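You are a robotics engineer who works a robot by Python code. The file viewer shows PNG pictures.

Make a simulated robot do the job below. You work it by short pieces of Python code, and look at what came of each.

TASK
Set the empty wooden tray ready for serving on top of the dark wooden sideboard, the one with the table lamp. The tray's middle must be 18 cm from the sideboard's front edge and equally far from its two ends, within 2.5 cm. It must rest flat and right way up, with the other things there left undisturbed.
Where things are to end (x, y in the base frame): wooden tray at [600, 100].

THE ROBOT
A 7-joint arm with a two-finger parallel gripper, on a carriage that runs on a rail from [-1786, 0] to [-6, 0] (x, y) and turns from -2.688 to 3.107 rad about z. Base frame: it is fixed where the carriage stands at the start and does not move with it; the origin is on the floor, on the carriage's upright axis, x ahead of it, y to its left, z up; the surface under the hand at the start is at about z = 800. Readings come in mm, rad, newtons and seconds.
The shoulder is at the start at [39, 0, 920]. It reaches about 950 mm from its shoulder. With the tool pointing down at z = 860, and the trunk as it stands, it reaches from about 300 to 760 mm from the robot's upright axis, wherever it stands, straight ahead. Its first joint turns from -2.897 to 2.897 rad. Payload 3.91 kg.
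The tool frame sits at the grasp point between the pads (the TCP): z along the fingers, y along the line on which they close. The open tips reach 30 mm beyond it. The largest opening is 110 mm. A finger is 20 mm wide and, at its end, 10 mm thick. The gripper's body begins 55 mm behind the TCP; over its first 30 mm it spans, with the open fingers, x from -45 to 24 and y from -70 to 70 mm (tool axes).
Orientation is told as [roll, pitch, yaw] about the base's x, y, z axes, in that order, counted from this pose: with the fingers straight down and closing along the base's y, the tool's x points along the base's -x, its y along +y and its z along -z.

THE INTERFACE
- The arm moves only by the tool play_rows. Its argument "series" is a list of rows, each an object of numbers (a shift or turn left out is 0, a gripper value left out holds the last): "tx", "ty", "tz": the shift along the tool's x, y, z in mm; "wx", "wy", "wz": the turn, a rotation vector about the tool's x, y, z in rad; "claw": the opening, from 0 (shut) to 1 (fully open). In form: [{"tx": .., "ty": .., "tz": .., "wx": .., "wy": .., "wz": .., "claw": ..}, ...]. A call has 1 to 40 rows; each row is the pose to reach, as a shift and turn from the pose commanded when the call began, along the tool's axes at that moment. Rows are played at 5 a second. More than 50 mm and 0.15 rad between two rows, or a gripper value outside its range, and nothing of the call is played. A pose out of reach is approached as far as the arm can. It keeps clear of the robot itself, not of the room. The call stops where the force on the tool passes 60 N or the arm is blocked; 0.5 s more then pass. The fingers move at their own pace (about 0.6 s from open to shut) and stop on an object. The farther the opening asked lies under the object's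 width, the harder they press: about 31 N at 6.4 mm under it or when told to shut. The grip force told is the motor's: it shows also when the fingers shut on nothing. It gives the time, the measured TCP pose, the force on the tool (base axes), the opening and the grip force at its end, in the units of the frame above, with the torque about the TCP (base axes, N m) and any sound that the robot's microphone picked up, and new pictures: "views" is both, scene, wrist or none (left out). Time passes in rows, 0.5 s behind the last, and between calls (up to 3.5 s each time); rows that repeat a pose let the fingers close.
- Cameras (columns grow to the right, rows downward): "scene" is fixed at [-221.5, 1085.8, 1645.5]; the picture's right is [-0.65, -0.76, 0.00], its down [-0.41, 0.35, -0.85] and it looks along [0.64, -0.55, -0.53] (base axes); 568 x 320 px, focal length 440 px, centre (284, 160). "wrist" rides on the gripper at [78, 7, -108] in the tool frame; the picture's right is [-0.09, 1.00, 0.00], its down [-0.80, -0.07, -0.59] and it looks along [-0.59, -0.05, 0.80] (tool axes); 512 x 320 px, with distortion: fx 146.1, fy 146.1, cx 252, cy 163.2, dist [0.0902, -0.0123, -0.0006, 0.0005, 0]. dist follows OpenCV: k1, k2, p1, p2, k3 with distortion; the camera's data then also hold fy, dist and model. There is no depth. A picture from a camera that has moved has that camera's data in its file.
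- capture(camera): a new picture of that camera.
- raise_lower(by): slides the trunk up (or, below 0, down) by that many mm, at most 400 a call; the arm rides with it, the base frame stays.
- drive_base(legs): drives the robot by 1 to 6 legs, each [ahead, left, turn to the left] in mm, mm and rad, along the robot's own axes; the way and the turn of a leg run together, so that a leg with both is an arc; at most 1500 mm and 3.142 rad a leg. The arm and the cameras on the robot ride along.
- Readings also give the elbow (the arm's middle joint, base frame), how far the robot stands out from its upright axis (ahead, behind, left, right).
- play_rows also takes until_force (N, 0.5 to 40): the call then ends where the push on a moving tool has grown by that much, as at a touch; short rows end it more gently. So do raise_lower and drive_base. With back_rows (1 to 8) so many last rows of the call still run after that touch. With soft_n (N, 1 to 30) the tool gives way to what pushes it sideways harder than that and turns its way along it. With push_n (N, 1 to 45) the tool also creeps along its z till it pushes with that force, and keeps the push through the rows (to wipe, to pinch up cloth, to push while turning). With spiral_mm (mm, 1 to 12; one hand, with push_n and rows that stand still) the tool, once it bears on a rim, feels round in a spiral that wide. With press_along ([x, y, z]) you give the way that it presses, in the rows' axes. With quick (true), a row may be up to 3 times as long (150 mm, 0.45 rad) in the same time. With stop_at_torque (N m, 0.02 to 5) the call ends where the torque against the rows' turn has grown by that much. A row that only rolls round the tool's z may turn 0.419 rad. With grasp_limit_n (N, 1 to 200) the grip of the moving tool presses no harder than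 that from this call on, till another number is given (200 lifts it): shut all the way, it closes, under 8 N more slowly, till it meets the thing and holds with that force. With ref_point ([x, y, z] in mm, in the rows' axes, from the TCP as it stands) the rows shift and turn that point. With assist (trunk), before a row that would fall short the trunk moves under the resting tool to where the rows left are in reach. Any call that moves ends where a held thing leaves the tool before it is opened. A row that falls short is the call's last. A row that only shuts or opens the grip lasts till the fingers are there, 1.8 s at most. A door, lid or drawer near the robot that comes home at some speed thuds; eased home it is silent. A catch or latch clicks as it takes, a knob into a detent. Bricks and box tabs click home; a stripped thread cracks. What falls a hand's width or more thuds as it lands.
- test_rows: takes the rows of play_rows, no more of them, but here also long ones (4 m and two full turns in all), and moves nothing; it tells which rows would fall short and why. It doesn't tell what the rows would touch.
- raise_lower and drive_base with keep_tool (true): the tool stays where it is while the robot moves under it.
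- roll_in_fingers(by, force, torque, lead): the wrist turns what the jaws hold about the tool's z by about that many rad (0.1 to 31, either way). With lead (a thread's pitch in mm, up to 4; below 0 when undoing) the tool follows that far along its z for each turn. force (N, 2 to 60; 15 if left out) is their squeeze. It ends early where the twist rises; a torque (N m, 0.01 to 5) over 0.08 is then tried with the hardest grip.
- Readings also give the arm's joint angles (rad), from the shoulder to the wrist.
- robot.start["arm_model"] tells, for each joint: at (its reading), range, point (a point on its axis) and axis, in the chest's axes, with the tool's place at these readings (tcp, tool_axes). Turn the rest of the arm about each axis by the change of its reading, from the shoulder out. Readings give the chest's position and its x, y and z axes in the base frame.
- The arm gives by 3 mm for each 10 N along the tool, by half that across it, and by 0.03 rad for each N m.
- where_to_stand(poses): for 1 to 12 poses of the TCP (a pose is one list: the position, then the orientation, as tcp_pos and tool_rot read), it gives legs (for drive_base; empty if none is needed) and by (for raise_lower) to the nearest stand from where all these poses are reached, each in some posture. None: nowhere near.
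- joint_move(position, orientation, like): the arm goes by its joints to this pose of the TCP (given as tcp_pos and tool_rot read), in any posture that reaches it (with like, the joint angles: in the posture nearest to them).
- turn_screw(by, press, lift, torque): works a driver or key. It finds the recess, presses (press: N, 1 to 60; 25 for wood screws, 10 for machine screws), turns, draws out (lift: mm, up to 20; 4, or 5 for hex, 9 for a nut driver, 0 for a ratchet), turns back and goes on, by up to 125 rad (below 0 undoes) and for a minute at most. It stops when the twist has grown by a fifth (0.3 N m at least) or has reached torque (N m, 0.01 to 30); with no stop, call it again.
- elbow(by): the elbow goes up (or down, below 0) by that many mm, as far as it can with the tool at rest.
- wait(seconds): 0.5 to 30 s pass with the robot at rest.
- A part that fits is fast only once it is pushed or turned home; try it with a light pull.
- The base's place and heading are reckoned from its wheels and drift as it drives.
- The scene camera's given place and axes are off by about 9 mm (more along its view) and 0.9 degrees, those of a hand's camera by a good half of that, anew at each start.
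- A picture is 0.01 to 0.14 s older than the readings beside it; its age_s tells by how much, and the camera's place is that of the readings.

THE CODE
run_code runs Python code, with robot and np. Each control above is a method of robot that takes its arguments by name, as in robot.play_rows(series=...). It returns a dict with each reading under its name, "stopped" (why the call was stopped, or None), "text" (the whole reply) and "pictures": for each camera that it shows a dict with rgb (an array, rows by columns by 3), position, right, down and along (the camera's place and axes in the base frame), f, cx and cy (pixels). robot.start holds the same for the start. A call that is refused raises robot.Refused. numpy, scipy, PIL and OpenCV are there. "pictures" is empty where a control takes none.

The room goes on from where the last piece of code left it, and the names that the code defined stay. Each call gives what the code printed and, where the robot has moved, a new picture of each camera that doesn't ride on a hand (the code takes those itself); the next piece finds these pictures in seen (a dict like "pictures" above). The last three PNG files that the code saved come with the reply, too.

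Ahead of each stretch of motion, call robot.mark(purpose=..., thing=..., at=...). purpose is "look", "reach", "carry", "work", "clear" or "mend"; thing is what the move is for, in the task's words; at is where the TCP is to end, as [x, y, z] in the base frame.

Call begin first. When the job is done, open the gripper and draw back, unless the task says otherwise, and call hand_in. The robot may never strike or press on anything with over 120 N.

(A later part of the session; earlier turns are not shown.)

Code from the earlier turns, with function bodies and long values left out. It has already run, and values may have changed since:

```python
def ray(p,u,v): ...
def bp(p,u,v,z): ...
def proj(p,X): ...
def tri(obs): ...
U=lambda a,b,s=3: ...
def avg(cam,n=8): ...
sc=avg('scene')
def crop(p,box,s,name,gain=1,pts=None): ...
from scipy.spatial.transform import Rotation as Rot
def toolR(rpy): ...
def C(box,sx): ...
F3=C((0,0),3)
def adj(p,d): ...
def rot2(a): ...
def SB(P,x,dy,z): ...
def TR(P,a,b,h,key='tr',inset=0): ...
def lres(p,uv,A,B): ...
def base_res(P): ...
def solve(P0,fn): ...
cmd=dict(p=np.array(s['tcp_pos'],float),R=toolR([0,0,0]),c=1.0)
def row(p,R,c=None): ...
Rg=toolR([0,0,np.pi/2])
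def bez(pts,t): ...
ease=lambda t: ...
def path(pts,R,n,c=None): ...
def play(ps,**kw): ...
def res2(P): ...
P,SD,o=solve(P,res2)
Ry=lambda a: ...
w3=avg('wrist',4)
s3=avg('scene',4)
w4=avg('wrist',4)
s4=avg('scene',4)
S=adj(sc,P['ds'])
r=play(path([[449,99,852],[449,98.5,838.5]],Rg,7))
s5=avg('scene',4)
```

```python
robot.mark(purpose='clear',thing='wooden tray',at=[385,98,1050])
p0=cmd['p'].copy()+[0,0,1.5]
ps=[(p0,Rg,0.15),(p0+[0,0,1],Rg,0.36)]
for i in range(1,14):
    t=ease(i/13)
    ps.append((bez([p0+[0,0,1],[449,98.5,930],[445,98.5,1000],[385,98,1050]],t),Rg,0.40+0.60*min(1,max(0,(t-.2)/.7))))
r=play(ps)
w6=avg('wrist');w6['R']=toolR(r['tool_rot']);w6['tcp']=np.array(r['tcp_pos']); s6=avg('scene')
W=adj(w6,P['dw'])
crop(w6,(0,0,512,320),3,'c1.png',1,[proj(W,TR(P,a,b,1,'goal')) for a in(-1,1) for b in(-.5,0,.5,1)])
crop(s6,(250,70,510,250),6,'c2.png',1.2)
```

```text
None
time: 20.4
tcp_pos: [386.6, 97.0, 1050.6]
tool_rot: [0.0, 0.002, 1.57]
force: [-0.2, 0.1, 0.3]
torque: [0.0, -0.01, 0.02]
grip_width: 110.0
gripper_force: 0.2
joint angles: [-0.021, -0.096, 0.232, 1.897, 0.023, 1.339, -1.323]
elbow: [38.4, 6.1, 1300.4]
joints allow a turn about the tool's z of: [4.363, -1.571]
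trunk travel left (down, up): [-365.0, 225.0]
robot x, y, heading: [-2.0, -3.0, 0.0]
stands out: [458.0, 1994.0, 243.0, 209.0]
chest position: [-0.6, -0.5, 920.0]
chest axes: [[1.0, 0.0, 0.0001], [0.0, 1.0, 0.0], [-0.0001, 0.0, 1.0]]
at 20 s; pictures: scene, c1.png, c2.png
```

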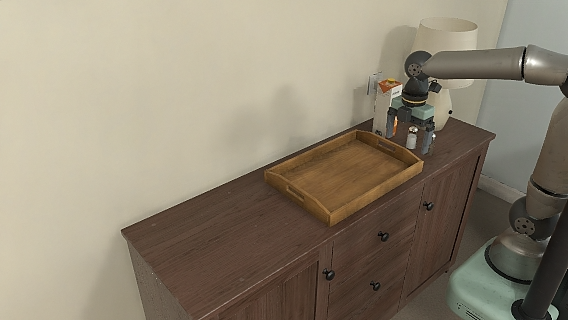

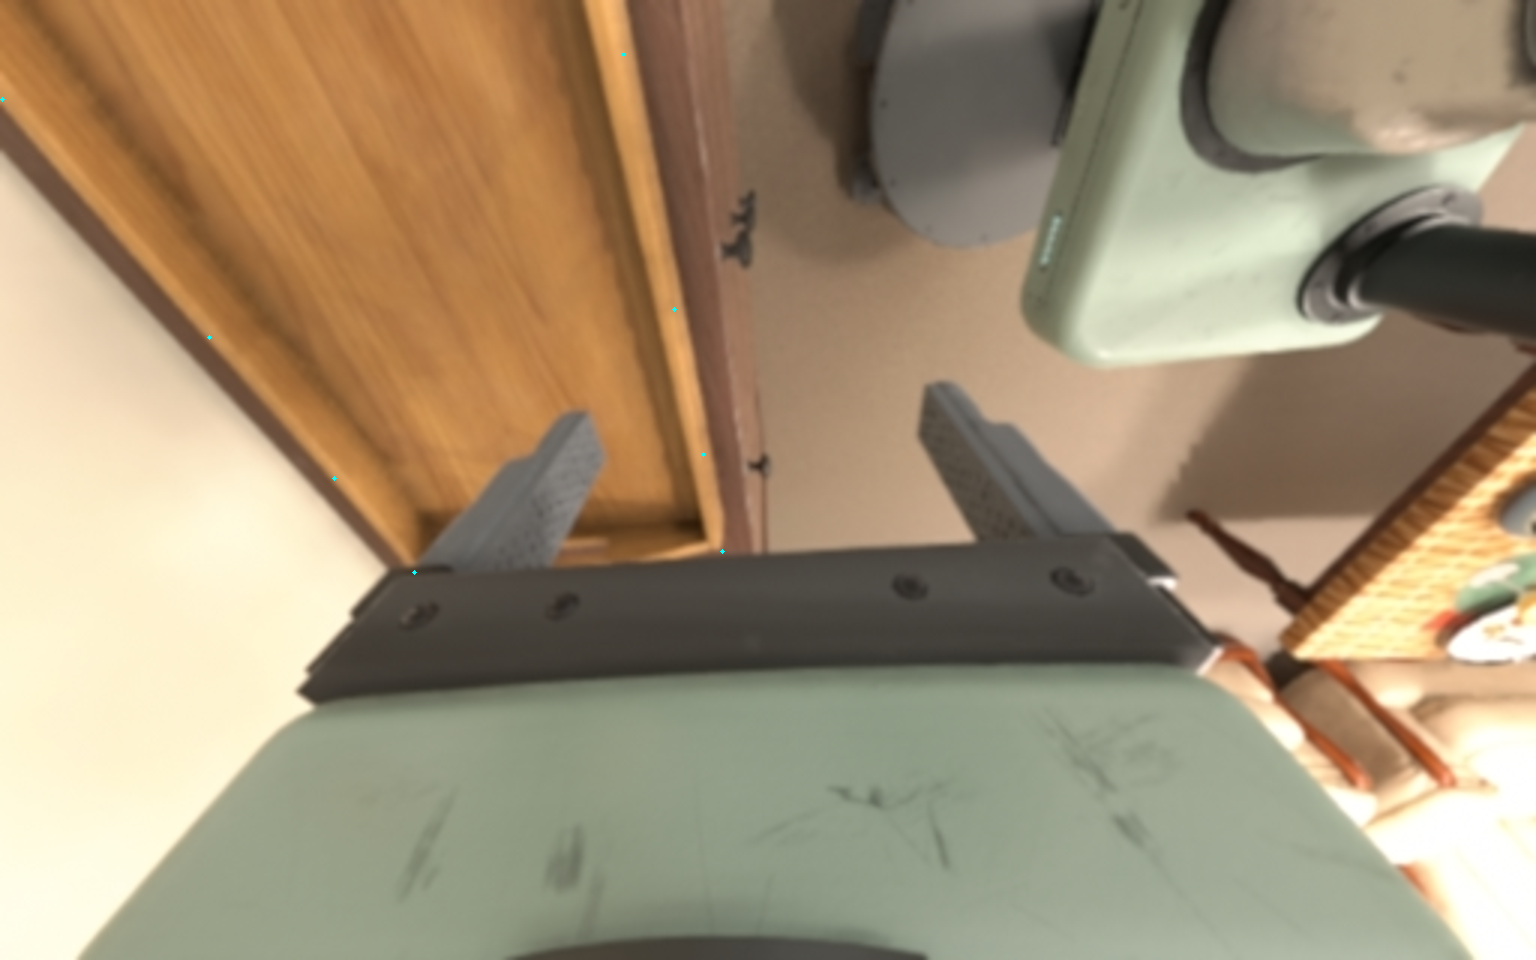

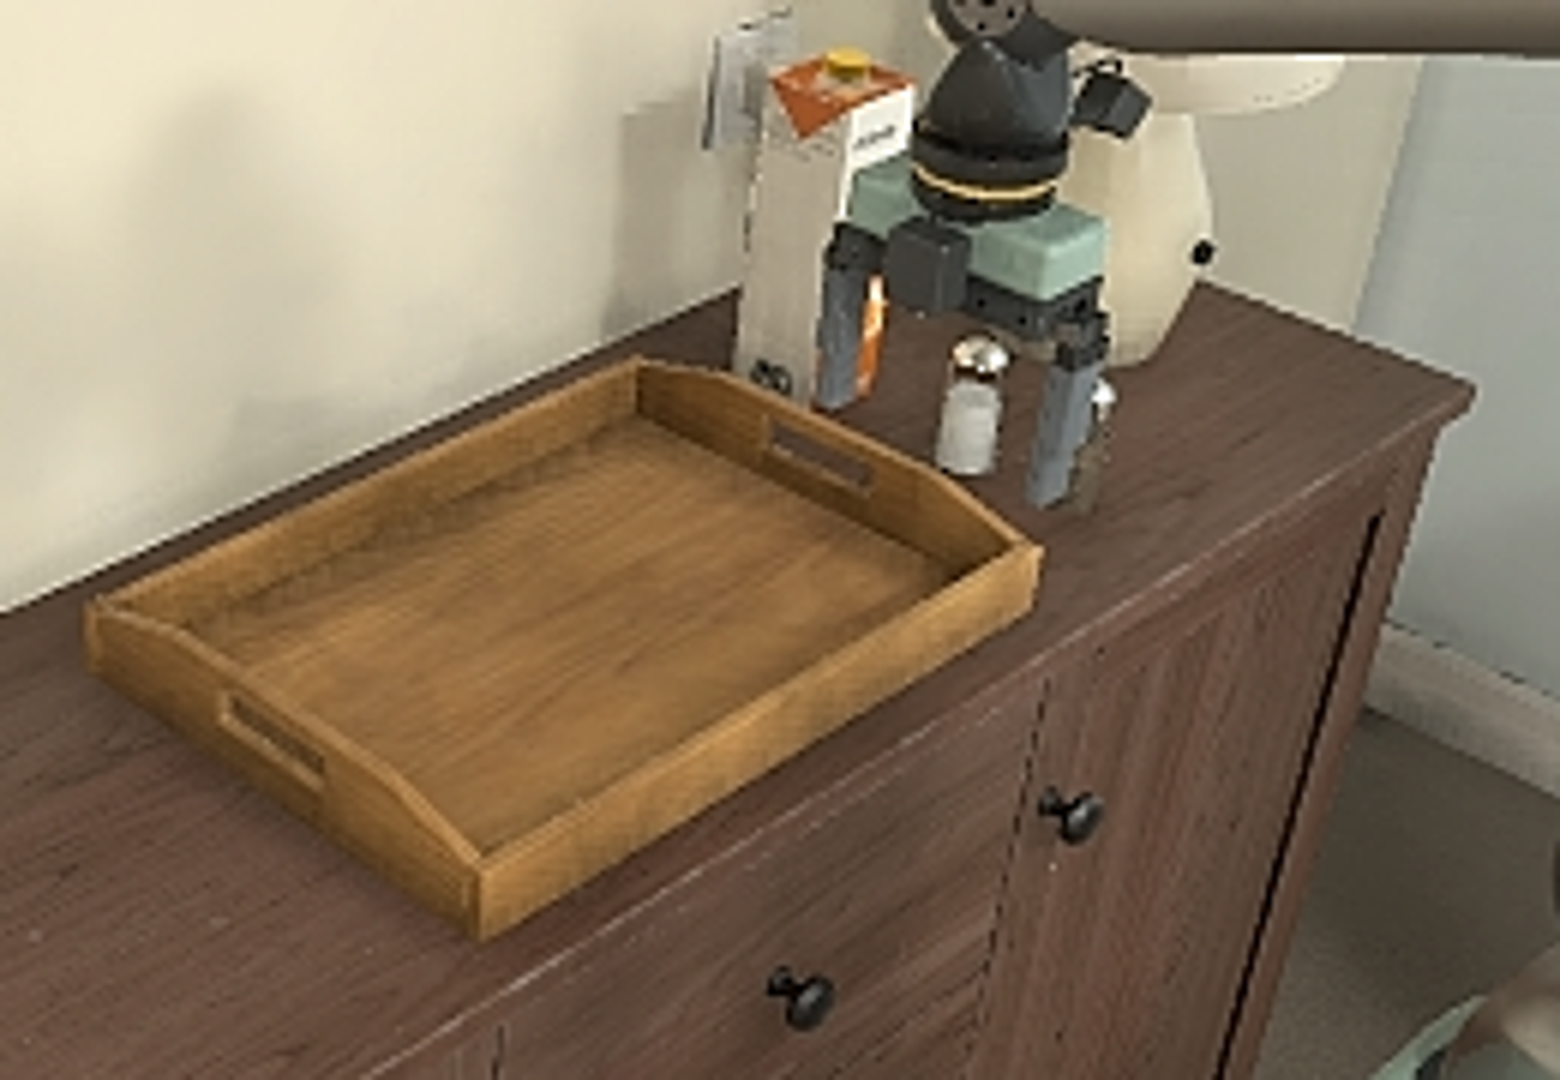

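```python
Se=C((250,70),6); zt=P['sb'][0]+P['tr'][5]
cs=np.array([bp(S,*Se(*q),zt) for q in[(83,606),(638,354),(1045,548),(484,869)]]); c=cs.mean(0)
print(cs,c)
zs,xf,xb,yc,hl,_=P['sb']
print('from front',c[0]-xf,'to ends',yc+hl-c[1],c[1]-(yc-hl))
print('wrist: front edge',bp(W,*F3(702,150),zs),'tray front foot',bp(W,*F3(656,150),zs))
```

```text
[[ 752.008  332.03   844.435]
 [ 753.14  -128.485  844.435]
 [ 442.769 -127.524  844.435]
 [ 447.248  327.532  844.435]] [598.791 100.888 844.435]
from front 182.90277240943914 to ends 698.8321266225317 702.3648716234321
wrist: front edge [417.097  22.116 796.886] tray front foot [445.874  19.871 796.886]
at 20 s; pictures: none, as the robot has not moved
```

Request:
hand_in()

```text
Handed in.
```

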